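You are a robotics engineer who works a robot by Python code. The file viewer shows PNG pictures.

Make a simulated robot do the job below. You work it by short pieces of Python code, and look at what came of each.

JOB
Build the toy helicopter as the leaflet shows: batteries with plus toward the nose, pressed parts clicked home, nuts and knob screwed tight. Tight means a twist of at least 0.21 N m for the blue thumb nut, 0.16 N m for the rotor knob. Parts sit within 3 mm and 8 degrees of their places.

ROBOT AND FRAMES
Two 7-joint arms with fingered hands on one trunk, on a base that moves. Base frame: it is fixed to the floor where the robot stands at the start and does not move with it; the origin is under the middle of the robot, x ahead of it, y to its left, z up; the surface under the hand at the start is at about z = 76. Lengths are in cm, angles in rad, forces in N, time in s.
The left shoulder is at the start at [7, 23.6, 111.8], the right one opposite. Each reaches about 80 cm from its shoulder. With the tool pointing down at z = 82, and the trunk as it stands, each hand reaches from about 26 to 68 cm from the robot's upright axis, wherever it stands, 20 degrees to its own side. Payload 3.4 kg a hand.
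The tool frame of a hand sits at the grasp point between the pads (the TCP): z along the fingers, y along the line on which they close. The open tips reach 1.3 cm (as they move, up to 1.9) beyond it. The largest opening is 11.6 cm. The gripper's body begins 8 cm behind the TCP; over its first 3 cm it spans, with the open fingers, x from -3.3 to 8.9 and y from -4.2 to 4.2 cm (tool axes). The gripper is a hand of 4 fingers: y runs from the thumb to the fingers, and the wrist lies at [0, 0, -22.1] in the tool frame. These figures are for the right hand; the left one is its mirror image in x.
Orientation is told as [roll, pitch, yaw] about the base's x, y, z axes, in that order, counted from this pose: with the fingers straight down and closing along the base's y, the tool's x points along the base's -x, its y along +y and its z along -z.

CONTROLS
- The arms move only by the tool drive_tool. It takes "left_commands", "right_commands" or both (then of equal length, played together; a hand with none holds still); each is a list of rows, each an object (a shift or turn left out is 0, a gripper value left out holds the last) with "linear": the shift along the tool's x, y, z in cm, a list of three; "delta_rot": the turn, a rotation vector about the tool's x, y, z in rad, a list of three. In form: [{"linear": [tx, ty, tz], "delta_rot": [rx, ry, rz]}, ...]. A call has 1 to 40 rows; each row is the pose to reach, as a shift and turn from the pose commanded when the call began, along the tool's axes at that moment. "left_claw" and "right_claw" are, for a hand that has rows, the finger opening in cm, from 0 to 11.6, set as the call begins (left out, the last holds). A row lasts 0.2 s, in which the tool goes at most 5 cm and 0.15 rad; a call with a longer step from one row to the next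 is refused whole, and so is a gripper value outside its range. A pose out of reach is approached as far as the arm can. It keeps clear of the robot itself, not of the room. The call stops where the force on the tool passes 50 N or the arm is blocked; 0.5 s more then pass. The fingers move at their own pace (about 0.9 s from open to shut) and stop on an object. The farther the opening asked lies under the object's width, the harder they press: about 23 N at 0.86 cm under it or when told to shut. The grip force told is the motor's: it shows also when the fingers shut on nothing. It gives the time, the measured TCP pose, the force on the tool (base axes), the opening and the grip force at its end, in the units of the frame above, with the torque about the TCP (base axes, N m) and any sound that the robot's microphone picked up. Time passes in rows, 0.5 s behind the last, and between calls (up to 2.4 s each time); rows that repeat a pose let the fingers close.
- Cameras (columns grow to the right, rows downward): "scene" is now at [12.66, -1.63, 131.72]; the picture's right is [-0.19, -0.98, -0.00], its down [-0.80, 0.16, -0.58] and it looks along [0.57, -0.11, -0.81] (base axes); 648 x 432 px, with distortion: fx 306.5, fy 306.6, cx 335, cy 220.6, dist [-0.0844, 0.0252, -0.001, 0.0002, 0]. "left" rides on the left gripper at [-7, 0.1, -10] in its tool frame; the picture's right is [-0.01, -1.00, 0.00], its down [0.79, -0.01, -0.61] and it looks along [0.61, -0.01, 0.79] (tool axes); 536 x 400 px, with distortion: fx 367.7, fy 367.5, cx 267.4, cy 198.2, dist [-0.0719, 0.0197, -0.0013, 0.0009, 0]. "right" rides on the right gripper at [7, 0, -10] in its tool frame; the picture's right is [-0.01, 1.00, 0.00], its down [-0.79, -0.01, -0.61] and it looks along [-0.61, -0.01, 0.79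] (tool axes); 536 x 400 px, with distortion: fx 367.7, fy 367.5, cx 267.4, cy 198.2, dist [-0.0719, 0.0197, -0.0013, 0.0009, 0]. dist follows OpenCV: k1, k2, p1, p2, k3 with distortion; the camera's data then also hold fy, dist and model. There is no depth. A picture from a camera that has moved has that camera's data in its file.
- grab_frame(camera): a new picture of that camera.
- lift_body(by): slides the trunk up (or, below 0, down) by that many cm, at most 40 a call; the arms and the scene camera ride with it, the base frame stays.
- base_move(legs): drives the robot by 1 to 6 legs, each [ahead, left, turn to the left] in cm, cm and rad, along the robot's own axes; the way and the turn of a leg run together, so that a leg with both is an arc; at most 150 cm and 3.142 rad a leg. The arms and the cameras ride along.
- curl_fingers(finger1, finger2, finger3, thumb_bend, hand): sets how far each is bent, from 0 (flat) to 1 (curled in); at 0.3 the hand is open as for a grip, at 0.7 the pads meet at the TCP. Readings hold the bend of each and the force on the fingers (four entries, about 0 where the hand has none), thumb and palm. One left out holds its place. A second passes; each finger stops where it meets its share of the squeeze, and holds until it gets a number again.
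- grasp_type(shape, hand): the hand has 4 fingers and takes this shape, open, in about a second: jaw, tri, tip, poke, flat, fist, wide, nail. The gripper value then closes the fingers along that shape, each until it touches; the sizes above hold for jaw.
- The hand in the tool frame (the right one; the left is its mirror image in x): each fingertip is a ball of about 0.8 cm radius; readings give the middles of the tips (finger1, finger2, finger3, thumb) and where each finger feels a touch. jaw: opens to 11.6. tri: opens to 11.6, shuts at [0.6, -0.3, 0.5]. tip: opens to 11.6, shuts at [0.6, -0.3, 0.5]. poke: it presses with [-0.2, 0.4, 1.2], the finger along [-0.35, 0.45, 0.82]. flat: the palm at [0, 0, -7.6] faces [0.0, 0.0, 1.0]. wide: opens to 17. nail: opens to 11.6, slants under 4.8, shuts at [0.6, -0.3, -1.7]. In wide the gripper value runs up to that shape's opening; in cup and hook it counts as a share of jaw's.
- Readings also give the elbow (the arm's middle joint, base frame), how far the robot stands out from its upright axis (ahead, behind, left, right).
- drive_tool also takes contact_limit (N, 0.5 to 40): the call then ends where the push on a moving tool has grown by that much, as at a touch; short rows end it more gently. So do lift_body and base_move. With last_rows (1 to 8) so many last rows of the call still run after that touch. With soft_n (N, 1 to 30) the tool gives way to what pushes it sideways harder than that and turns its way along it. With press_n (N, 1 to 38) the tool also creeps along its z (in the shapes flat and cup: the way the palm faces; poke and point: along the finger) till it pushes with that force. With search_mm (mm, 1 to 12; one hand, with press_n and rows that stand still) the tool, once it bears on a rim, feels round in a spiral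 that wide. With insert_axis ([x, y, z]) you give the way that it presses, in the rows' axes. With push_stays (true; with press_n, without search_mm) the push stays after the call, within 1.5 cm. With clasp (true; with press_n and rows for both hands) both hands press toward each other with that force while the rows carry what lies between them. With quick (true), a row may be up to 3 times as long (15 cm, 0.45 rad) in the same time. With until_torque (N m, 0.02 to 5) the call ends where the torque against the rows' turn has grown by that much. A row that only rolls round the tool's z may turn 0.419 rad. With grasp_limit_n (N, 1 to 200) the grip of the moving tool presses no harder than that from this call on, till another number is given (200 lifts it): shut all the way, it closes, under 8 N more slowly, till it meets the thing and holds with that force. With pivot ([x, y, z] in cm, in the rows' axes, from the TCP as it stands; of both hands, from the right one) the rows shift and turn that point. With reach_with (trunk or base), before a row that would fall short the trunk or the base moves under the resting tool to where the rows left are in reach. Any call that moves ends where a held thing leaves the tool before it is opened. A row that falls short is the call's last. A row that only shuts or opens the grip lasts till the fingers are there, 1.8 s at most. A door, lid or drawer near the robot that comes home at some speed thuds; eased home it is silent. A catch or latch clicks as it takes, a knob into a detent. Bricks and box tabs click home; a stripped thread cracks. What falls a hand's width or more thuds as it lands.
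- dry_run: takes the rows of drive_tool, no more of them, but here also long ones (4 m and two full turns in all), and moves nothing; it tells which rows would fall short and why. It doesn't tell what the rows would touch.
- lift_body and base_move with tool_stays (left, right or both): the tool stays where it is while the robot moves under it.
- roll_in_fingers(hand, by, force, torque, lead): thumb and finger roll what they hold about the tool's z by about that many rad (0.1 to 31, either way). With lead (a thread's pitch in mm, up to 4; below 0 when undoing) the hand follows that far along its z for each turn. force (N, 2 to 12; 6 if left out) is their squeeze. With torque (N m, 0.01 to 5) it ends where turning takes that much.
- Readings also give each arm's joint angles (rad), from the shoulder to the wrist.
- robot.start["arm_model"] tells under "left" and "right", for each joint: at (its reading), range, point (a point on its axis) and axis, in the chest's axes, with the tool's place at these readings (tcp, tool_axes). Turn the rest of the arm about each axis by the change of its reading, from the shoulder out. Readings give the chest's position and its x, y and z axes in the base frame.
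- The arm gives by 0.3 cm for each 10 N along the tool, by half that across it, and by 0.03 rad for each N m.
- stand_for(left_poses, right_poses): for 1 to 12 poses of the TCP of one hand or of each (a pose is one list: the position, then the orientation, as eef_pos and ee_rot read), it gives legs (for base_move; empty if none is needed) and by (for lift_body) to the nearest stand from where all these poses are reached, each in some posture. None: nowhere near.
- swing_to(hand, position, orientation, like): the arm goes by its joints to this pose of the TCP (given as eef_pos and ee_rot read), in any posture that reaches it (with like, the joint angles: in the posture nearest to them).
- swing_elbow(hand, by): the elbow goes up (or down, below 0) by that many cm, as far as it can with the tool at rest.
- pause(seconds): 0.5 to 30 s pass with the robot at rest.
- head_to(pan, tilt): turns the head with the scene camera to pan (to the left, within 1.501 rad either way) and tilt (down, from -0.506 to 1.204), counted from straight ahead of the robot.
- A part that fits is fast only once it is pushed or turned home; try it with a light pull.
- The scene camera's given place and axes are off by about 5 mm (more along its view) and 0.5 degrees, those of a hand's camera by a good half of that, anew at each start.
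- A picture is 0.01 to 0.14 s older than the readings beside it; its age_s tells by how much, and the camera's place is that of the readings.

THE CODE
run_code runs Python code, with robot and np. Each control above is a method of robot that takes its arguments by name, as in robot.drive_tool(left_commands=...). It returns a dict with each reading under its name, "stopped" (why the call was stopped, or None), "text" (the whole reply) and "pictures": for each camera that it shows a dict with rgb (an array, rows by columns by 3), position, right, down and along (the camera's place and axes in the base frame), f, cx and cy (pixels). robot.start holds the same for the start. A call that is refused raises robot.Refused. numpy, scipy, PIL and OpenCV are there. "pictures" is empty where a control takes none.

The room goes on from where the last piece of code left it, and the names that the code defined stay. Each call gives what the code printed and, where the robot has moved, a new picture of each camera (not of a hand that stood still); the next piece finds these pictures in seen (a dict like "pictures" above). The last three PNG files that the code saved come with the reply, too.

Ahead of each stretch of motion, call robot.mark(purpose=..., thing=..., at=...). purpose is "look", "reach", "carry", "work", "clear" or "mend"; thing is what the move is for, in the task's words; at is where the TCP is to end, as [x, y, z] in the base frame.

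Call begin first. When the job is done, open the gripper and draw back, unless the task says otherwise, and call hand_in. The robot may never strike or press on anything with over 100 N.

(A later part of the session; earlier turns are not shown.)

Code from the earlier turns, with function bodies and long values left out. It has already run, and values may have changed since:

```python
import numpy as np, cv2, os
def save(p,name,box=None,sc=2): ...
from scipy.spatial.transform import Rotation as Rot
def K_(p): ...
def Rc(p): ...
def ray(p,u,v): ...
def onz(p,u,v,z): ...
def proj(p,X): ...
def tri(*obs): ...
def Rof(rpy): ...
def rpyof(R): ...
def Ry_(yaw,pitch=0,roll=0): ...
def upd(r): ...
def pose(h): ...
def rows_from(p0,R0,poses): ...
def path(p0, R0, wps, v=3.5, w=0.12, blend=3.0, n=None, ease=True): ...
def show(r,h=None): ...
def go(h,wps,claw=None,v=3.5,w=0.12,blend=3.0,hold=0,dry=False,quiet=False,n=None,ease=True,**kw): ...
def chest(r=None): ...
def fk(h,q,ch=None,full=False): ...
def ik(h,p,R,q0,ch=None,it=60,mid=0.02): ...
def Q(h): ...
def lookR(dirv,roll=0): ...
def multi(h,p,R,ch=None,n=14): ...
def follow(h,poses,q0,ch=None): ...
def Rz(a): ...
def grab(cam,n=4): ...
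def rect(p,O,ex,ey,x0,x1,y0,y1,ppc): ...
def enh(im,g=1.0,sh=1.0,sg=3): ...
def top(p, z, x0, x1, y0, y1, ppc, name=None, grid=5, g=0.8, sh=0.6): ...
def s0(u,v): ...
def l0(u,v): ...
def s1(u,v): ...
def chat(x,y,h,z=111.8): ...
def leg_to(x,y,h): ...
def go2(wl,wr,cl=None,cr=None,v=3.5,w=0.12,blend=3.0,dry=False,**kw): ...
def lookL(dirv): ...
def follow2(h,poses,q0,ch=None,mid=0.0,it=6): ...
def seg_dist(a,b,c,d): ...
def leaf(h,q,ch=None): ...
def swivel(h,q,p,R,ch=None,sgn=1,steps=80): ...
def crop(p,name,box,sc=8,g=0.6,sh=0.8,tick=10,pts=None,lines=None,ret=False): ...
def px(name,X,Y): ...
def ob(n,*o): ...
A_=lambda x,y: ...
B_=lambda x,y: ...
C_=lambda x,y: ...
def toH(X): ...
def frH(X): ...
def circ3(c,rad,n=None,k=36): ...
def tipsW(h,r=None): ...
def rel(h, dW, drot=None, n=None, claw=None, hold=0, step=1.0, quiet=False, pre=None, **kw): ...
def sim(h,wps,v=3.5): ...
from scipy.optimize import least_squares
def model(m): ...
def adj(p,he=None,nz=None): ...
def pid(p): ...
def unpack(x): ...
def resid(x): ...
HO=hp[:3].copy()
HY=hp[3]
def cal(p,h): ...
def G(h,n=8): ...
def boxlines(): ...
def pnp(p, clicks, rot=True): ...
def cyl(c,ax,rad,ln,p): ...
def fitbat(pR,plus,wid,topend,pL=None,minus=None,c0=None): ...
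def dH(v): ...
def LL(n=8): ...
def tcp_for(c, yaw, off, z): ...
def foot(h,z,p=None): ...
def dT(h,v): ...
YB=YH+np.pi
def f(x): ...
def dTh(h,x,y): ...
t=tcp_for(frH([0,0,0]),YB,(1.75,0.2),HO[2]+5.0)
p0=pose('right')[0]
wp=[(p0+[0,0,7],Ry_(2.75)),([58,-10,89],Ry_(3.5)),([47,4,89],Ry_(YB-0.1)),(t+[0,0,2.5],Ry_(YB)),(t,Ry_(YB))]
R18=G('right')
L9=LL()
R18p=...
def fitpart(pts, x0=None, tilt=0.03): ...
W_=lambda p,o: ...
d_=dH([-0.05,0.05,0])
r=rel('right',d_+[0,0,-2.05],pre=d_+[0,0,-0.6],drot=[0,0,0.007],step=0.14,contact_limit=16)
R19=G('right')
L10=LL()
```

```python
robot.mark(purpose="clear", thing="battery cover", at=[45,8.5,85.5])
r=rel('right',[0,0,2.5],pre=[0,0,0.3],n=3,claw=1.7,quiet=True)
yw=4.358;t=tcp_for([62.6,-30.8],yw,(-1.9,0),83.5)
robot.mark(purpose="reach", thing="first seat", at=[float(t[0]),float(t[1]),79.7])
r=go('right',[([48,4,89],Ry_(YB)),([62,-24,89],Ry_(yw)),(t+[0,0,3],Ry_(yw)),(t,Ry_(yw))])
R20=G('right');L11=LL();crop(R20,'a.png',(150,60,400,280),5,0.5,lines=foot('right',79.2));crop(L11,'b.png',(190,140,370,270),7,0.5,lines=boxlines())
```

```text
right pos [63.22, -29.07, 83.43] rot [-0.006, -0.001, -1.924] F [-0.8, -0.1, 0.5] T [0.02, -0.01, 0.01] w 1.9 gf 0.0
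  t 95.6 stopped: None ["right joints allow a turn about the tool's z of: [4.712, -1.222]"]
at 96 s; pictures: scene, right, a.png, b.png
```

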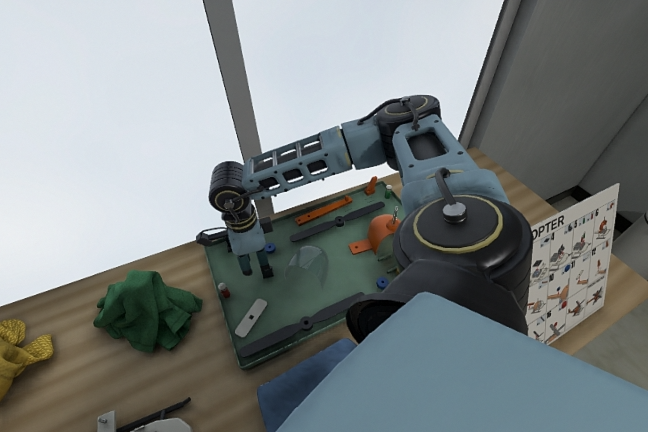

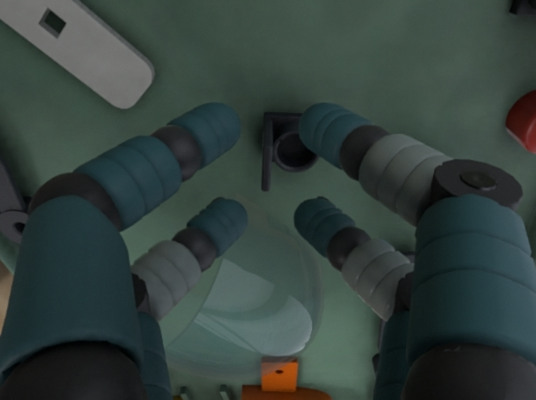

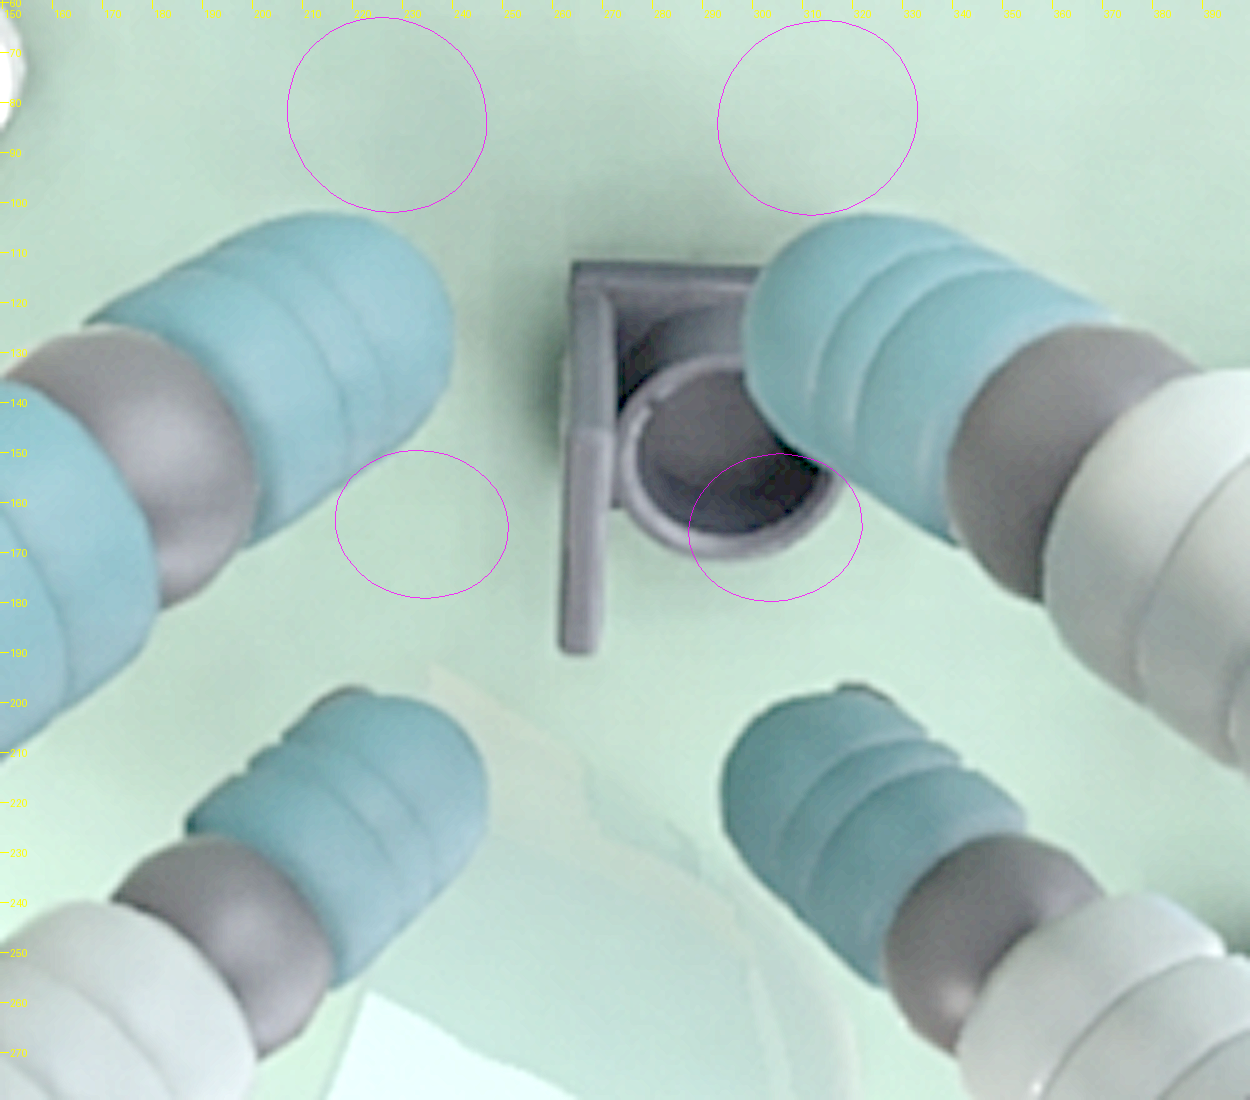

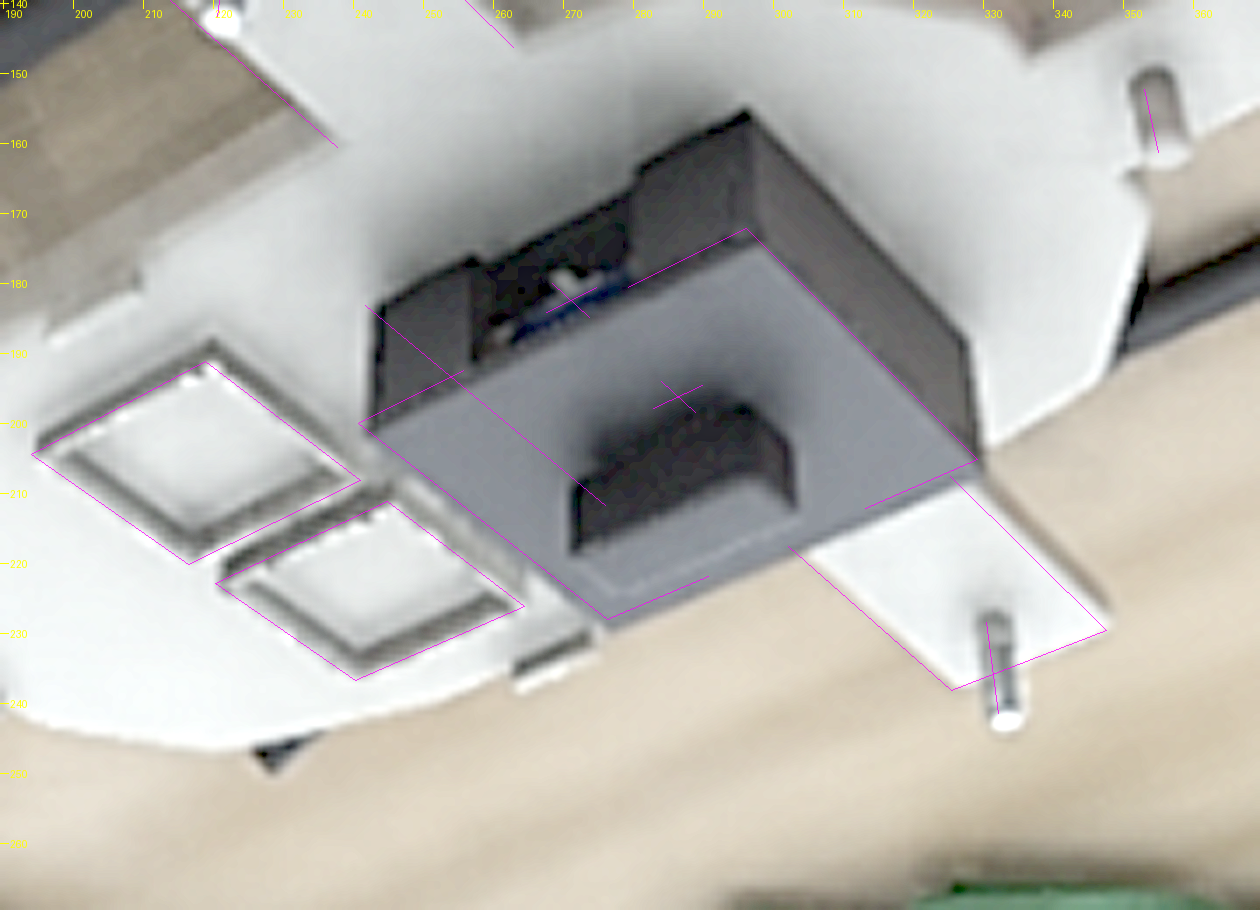

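```python
a=onz(*A_(588,428),79.88);b=onz(*A_(578,654),79.88);c=(a+b)/2;print(a,b,np.linalg.norm(a-b))
e0=onz(*A_(570,261),76.45);e1=onz(*A_(760,266),76.45)
y1=np.arctan2(*(b-a)[[1,0]]);y2=np.arctan2(*(e1-e0)[[1,0]])-np.pi/2;print(y1,y2)
def wrap(a): return (a+np.pi)%(2*np.pi)-np.pi
def aim(h,c,off,yaw=None):
    # horizontal shift and turn that bring the tool point off over c
    p,R=pose(h);y0=rpyof(R)[2];dy=0 if yaw is None else wrap(yaw-y0)
    d=np.array(c,float)-(p+Rz(dy)@R@np.array([off[0],off[1],0]));d[2]=0;print('aim',d,round(dy,3));return d,dy
d_,dy=aim('right',c,(-1.97,0.04),(y1+y2)/2)
dz=79.65-pose('right')[0][2]
r=rel('right',d_+[0,0,dz],pre=d_+[0,0,-1.3],drot=[0,0,dy],step=0.7,contact_limit=3)
if not r['stopped']:
    robot.mark(purpose="work", thing="pinch the first seat", at=[float(x) for x in r['right_eef_pos']])
    r=rel('right',[0,0,0],n=1,claw=0.0,grasp_limit_n=14);print(r['right_touch'])
R21=G('right');crop(R21,'a.png',(180,90,380,270),6,0.5)
```

```text
[ 62.913 -29.454  79.88 ] [ 61.987 -31.633  79.88 ] 2.368480138106967
-1.9725650549786768 -1.9592724437498545
aim [-0.048  0.36   0.   ] -0.042
right pos [63.2, -28.71, 79.49] rot [-0.007, -0.001, -1.965] F [0.9, -0.4, -0.6] T [0.02, 0.04, -0.03] w 1.9 gf 0.0
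  t 97.8 stopped: None ["right joints allow a turn about the tool's z of: [4.712, -1.222]"]
  tips [[1.94, 1.7, 0.39], [-1.92, 1.56, 0.38], [-1.86, -1.7, 0.42], [1.99, -1.74, 0.42]] ff [0.1, 0.1, 0.0, 0.1, 0.0, 0.1]
right pos [63.21, -28.72, 79.49] rot [-0.007, -0.001, -1.965] F [0.2, 0.8, 0.1] T [0.06, -0.04, -0.01] w 0.0 gf 14.0
  t 99.2 stopped: None ["right joints allow a turn about the tool's z of: [4.712, -1.222]"]
  tips [[1.85, 0.47, 0.42], [-1.94, 0.78, 0.36], [-1.91, -0.67, 0.43], [1.92, -0.64, 0.47]] ff [0.0, 10.1, 10.1, 0.0, 0.0, 0.0]
[None, [-1.89, 0.26, 0.39], [-1.94, -0.22, 0.41], None]
at 99 s; pictures: scene, right, a.png
```

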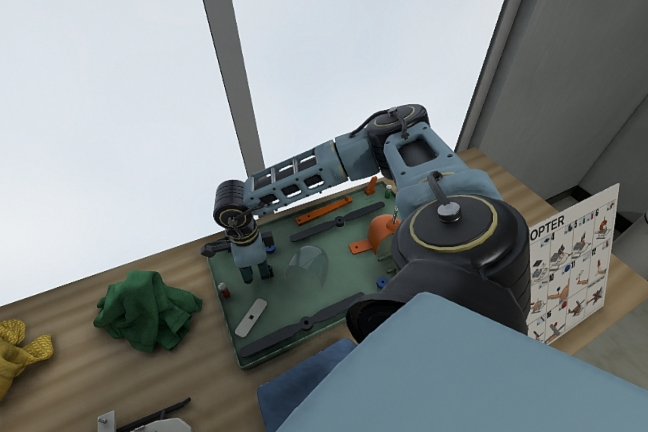

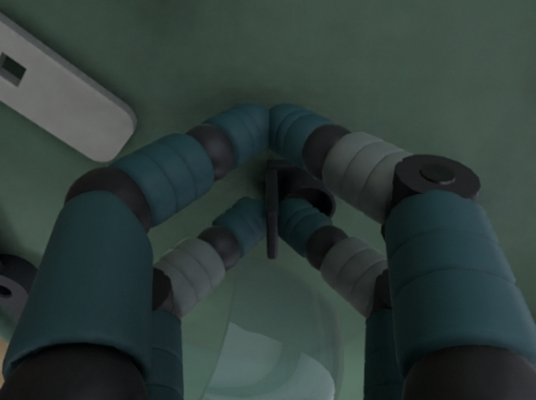

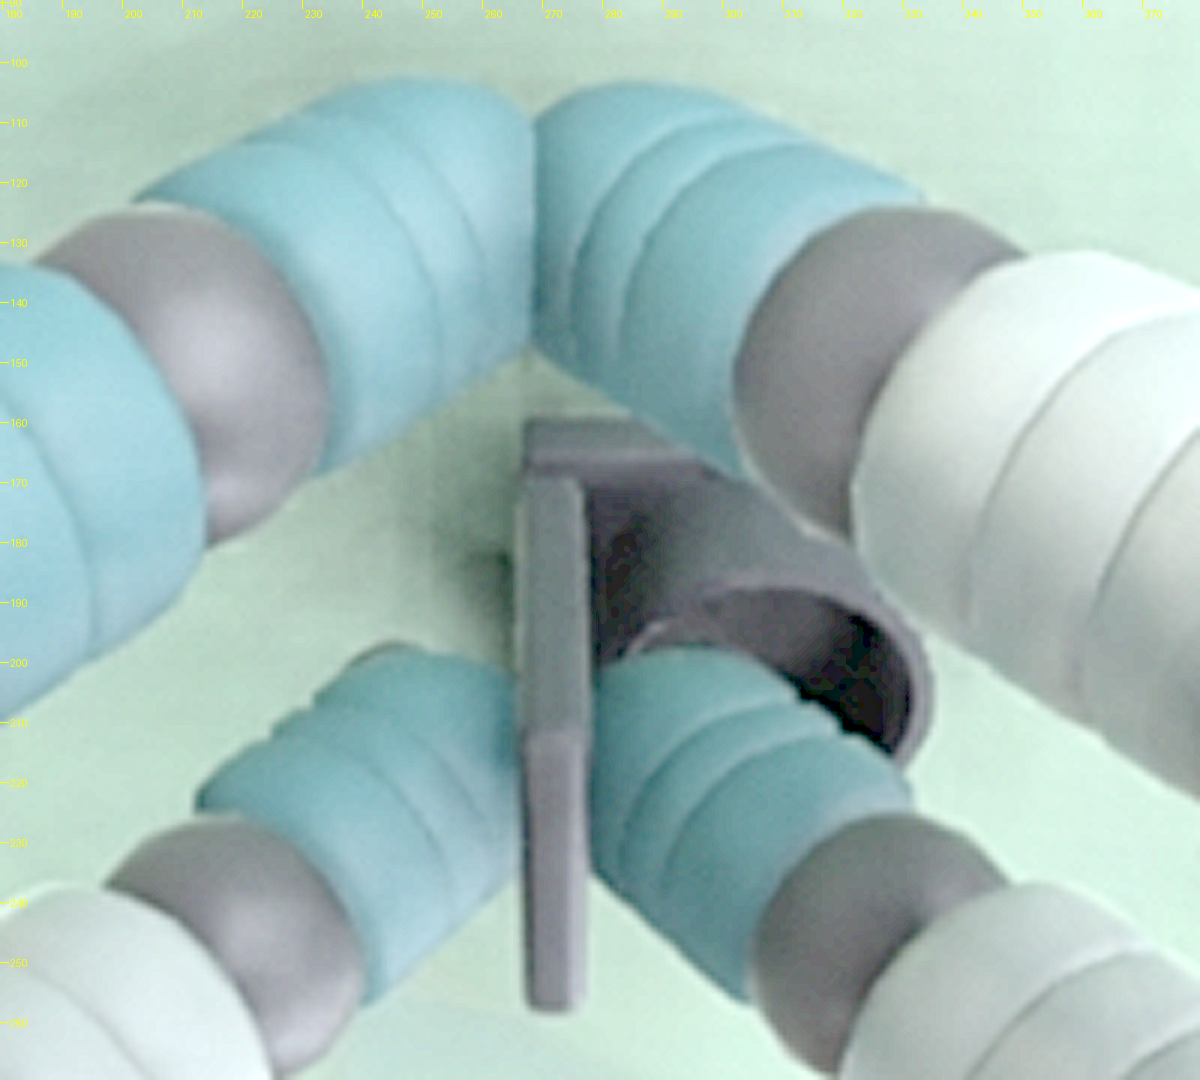

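```python
def inT(X,pp=None):
    p,R=pp or pose('right');return R.T@(np.array(X)-p)
print(inT(onz(*A_(524,421),76.45)),inT(onz(*A_(556,735),79.88)),inT(onz(*A_(553,1012),79.88)),inT(onz(*A_(785,690),78.0)))
YS=HY+1.5*np.pi
t=tcp_for(frH([6.55,1.85,0]),YS,(-1.95,1.3),HO[2]+4.7)
p0=pose('right')[0]
wp=[(p0+[0,0,7],Ry_(4.318)),([56,-12,89.5],Ry_(3.6)),(t+[1,-3,5],Ry_(YS+0.1)),(t+[0,0,2],Ry_(YS)),(t,Ry_(YS))]
robot.mark(purpose="carry", thing="first seat", at=[float(x) for x in t])
r=go('right',wp);print(r['right_fingertips'],r['right_finger forces'])
R22=G('right');L12=LL()
crop(R22,'a.png',(150,60,420,300),5,0.55,lines=boxlines());crop(L12,'b.png',(180,160,320,290),9,0.5,lines=boxlines())
```

```text
[-0.932 -0.238  3.043] [-0.971 -0.058 -0.389] [-3.275 -0.079 -0.386] [-2.126  1.517  1.482]
right pos [47.81, 3.99, 84.16] rot [-0.005, 0.01, 2.868] F [0.2, -0.5, 0.0] T [0.02, -0.01, 0.04] w 0.01 gf 14.4
  t 103.8 stopped: None ["right joints allow a turn about the tool's z of: [2.967, -3.491]"]
[[1.85, 0.47, 0.42], [-1.94, 0.78, 0.36], [-1.91, -0.67, 0.43], [1.91, -0.61, 0.37]] [0.1, 12.7, 12.7, 0.1, 0.1, 0.0]
at 104 s; pictures: scene, right, a.png, b.png
```

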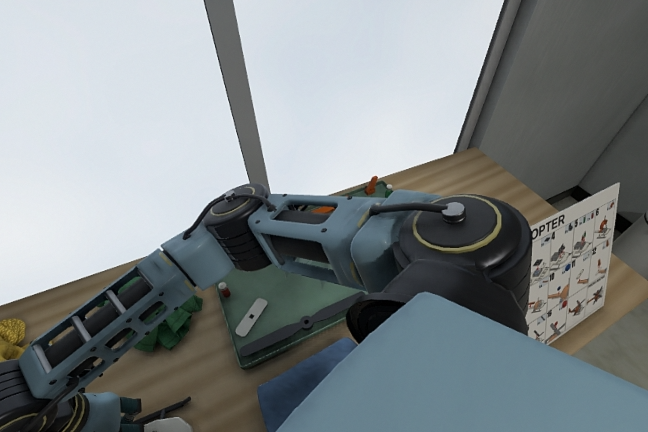

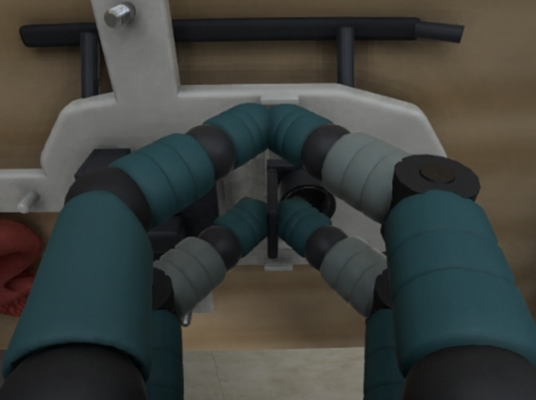

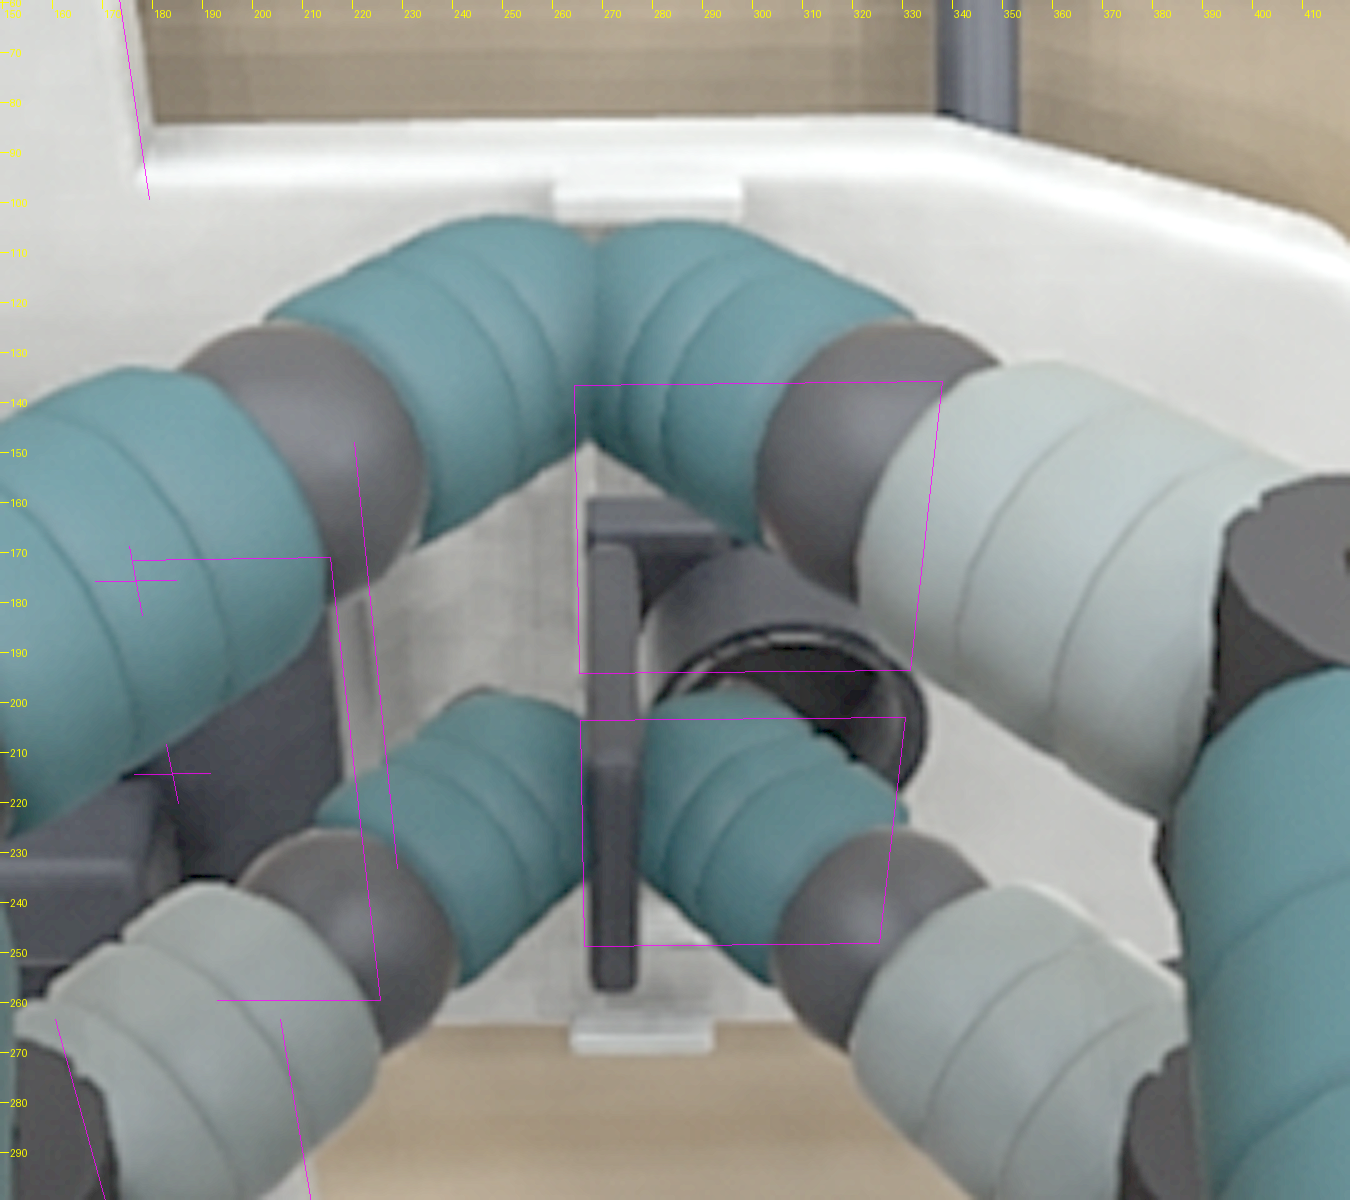

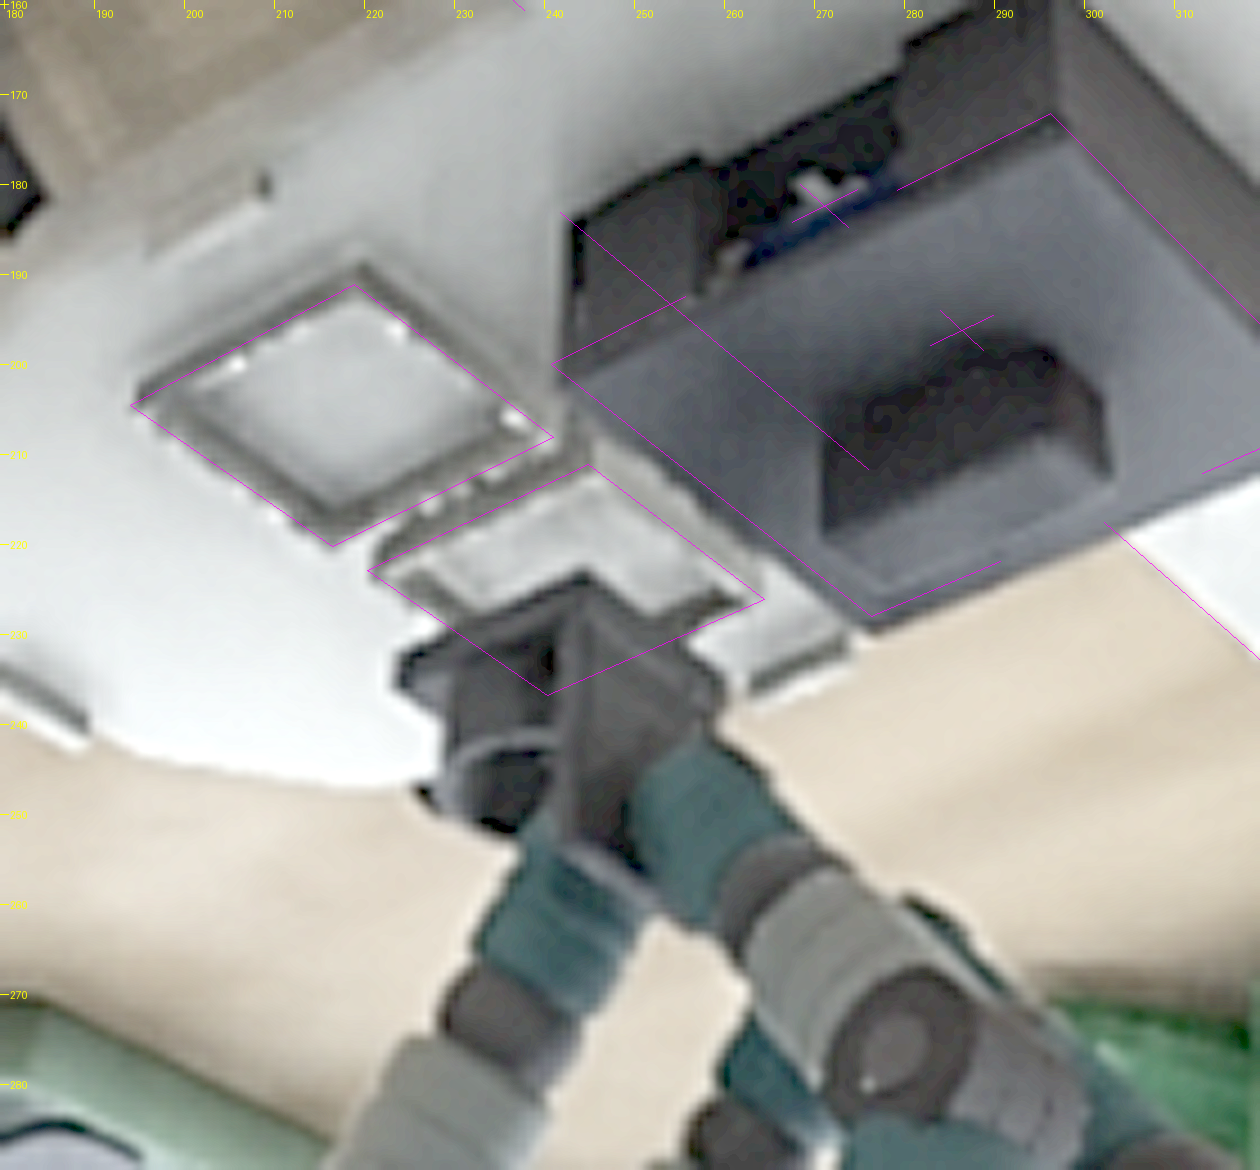

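```python
crop(R22,'c.png',(0,0,536,330),2.5,0.6)
cl=[('tabL',A_(648,210)),('tabR',A_(642,1046)),('studL_top',(R22,115.5,17.5)),('pin_top',(R22,23.5,206)),('skidL_tip',(R22,464,33)),([1.34,5.08,0],A_(137,184))]
R22p=pnp(R22,cl)
L12p=pnp(L12,[('box_bot_rearR',(L12,296.0,155.3)),('box_bot_frontR',B_(568,221)),([2.89,2.63,2.2],B_(874,637)),([2.89,-2.63,2.2],B_(560,384)),([4.93,-3.41,0],B_(363,258)),([8.16,-3.41,0],B_(134,384))])
def fitseat(clicks,x0):
    def f(x):
        R=Rot.from_euler('xyz',x[3:6]).as_matrix();a,b,h,rx,bx_=x[6:]
        M=dict(rr=[-a,-b,0],rl=[-a,b,0],fr=[a,-b,0],fl=[a,b,0],frt=[a,-b,h],rlt=[-a,b,h],rrt=[-a,-b,h],flt=[a,b,h],ring=[rx,0,1.55],btl=[bx_,1.15,3.43],btr=[bx_,-1.15,3.43])
        return np.r_[np.concatenate([(proj(o[0],frH(x[:3]+R@np.array(M[k],float)))-o[1:])/0.5 for k,o in clicks]),x[3:5]/0.03,(x[6:]-SEAT)/SEATS]
    s_=least_squares(f,np.r_[x0,0,0,0,SEAT]);print('seat',s_.x[:3],s_.x[3:6],s_.x[6:],(s_.fun[:2*len(clicks)]*0.5).round(1));return s_.x
SEAT=np.array([1.4,1.3,0.35,0.3,-1.25]);SEATS=0.1
x=fitseat([('rr',W_(L12p,B_(583,568))),('fr',W_(L12p,B_(395,655))),('frt',W_(L12p,B_(392,687))),('rl',W_(L12p,B_(727,680))),('ring',W_(L12p,B_(512,785))),('btr',W_(L12p,B_(563,848))),('rl',W_(R22p,A_(587,496))),('btl',W_(R22p,A_(612,762))),('btr',W_(R22p,A_(613,993))),('ring',W_(R22p,A_(789,722)))],[6.5,1.8,1.7])
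crop(R22p,'c.png',(0,0,536,330),2.5,0.6,lines=boxlines())
```

```text
pnp [-0.192  0.034 -0.204  0.003 -0.     0.002] rms px 1.09
pnp [-0.048 -0.077 -0.07   0.001 -0.     0.   ] rms px 0.36
seat [6.455 1.657 1.529] [0.006 0.002 0.003] [ 1.39   1.215  0.427  0.231 -1.236] [ 0.6 -0.5 -0.1 -0.2 -0.1 -0.2  0.3 -1.3  3.   0.1  0.2 -0.   0.5 -0.2 -0.  -0.   0.1  0.8  1.   0.3]
at 104 s; pictures: c.png
```

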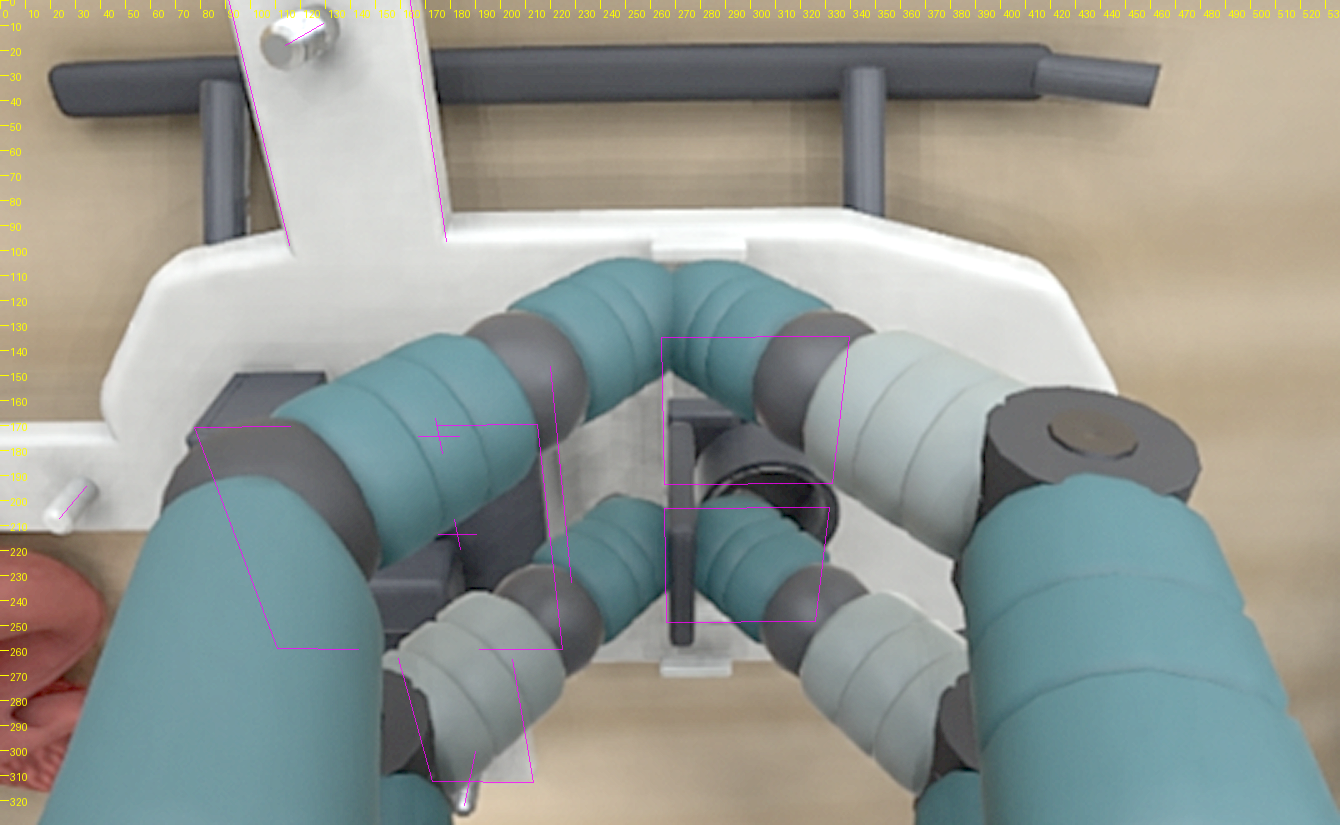

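```python
robot.mark(purpose="work", thing="press the first seat home", at=[float(x) for x in pose('right')[0]+[0,0,-1.6]])
d_=dH([0.08,0.18,0])
r=rel('right',d_+[0,0,-2.0],pre=d_+[0,0,-0.5],step=0.14,contact_limit=13)
print(toH(r['right_eef_pos']),r['right_touch'])
R23=G('right');L13=LL()
crop(R23,'a.png',(180,90,380,290),5,0.55);crop(L13,'b.png',(180,160,320,290),8,0.5,lines=boxlines())
```

```text
right pos [47.92, 3.9, 82.56] rot [-0.003, 0.006, 2.872] F [1.2, -1.7, 9.6] T [0.02, 0.15, 0.04] w 0.04 gf 14.2
  t 107.3 stopped: None ["right joints allow a turn about the tool's z of: [2.967, -3.491]", 'heard: snap']
  tips [[1.85, 0.47, 0.42], [-1.94, 0.78, 0.36], [-1.9, -0.62, 0.4], [1.91, -0.61, 0.37]] ff [0.0, 15.9, 14.3, 0.1, 0.0, 0.0]
[5.312 3.963 3.177] [None, [-1.94, 0.33, 0.46], [-1.86, -0.13, 0.46], None]
at 107 s; pictures: scene, right, a.png, b.png
```

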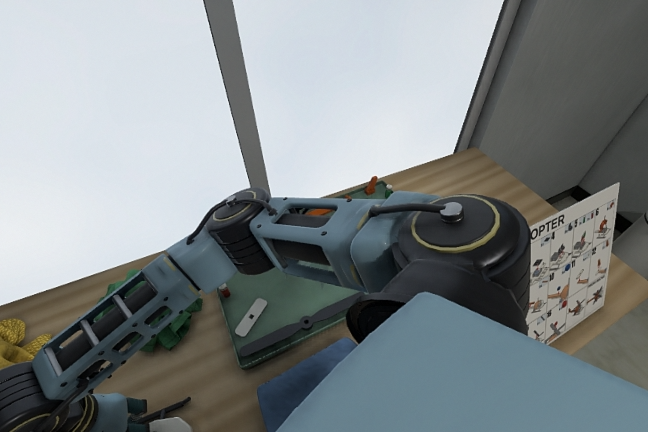

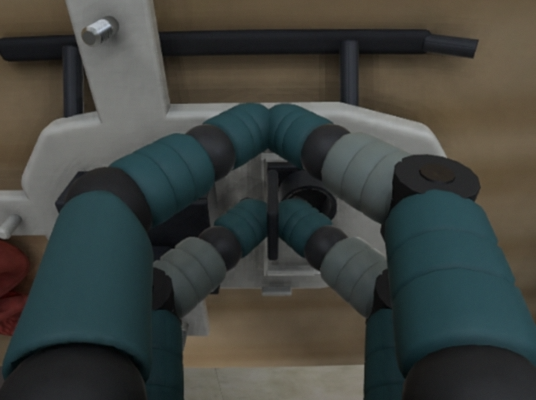

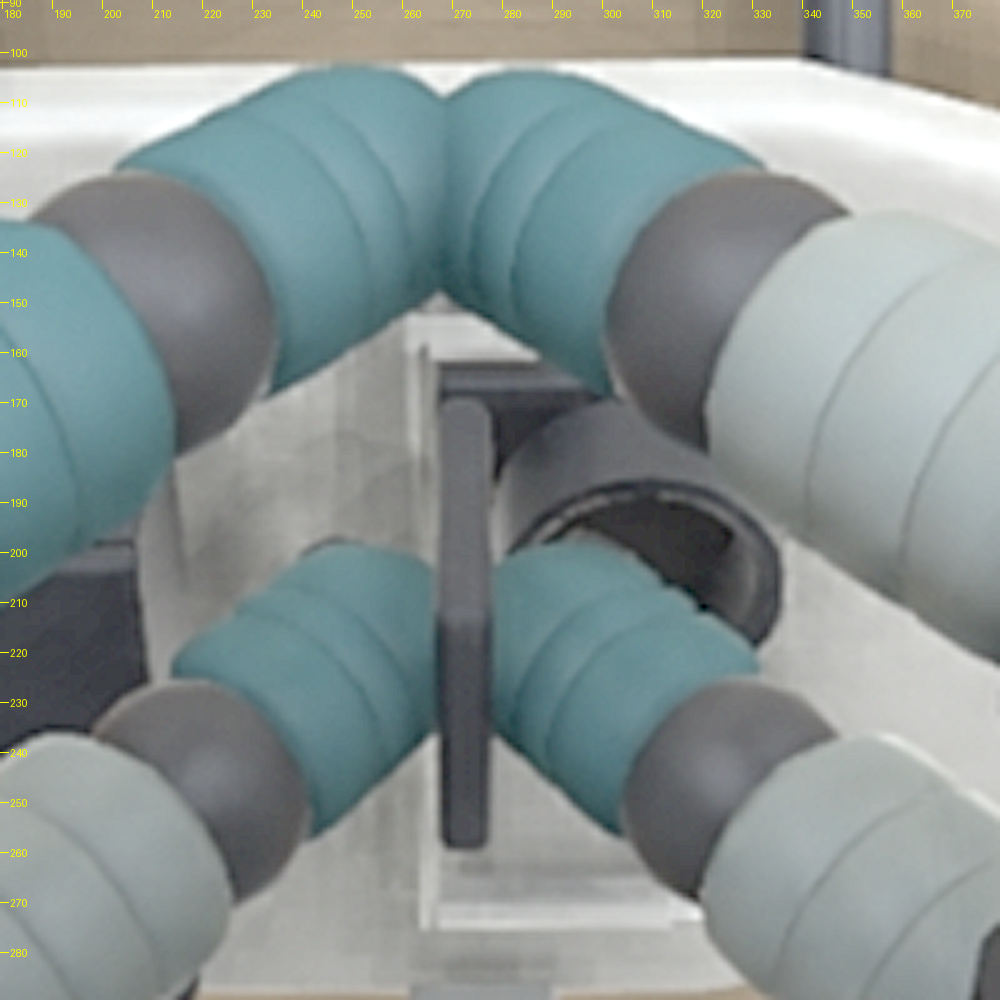

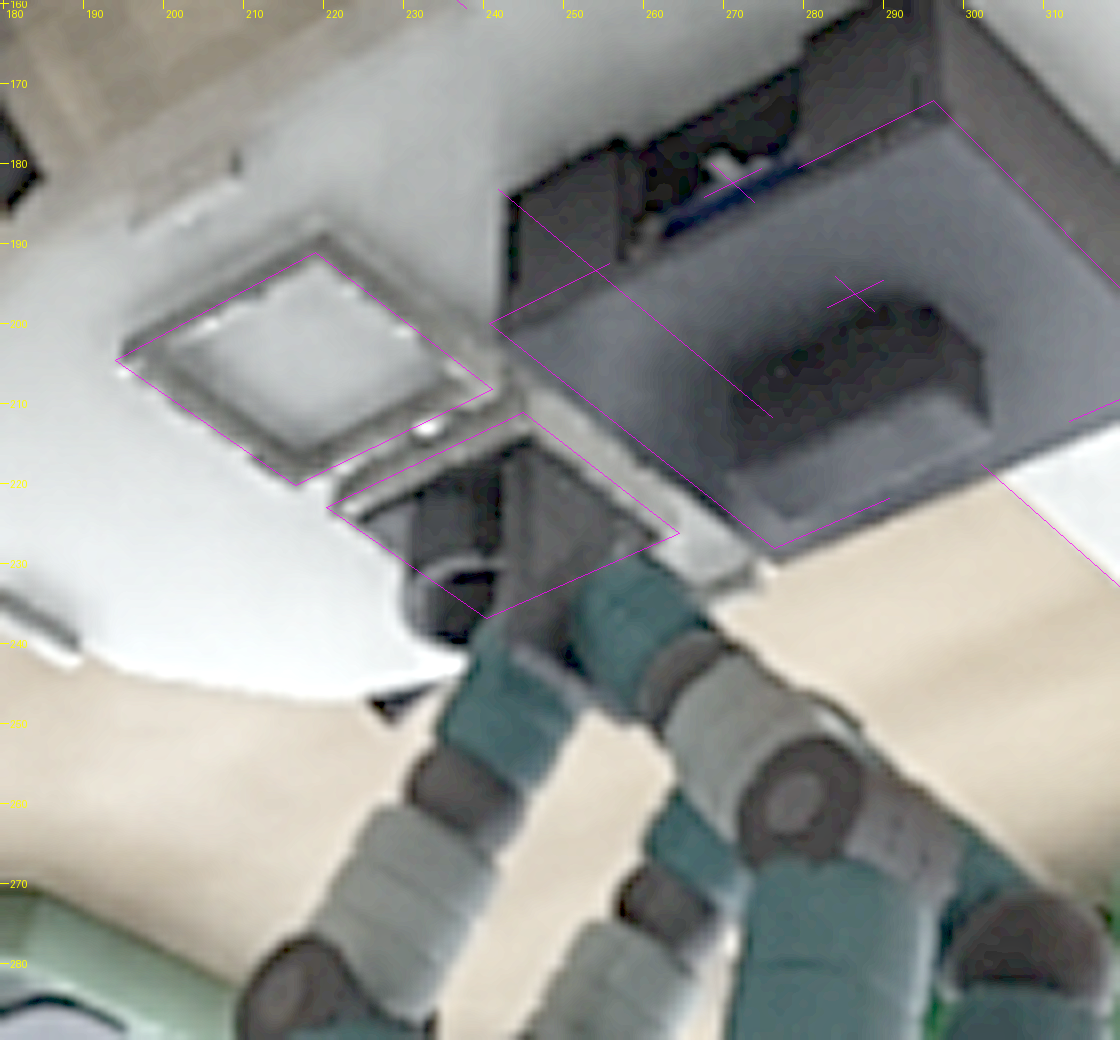

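```python
SEAT=np.array([1.39,1.22,0.42,0.25,-1.24]);SEATS=0.03
robot.mark(purpose="clear", thing="first seat", at=[47.9,3.9,85])
r=rel('right',[0,0,2.5],pre=[0,0,0.3],n=3,claw=1.5,quiet=True)
yw=1.183;t=tcp_for([77.2,-28.75],yw,(1.85,0),83.3)
robot.mark(purpose="reach", thing="second seat", at=[float(t[0]),float(t[1]),79.6])
wp=[([51,1,88.5],Ry_(YS-0.1)),([73,-23,88],Ry_(yw+0.15)),(t+[0,0,2.5],Ry_(yw)),(t,Ry_(yw))]
d=go('right',wp,dry=True)
if 'every row' in d['text']:
    r=go('right',wp)
    R24=G('right');L14=LL();crop(R24,'a.png',(150,0,400,220),5,0.5,lines=foot('right',79.2));crop(L14,'b.png',(180,160,320,290),8,0.5,lines=boxlines())
```

```text
18 every row is in reach
right fingertips at the last pose, as now bent (base frame): [[75.7, -28.2, 82.7], [77.2, -24.6, 82.7], [80.1, -25.8, 82.6], [78.6, -29.3, 82.7]]
right pos [77.83, -26.98, 83.05] rot [0.008, -0.002, 1.182] F [-0.6, -1.3, 0.4] T [0.02, -0.01, 0.0] w 1.58 gf 0.0
  t 113.1 stopped: None ["right joints allow a turn about the tool's z of: [2.094, -3.84]"]
at 113 s; pictures: scene, right, a.png, b.png
```

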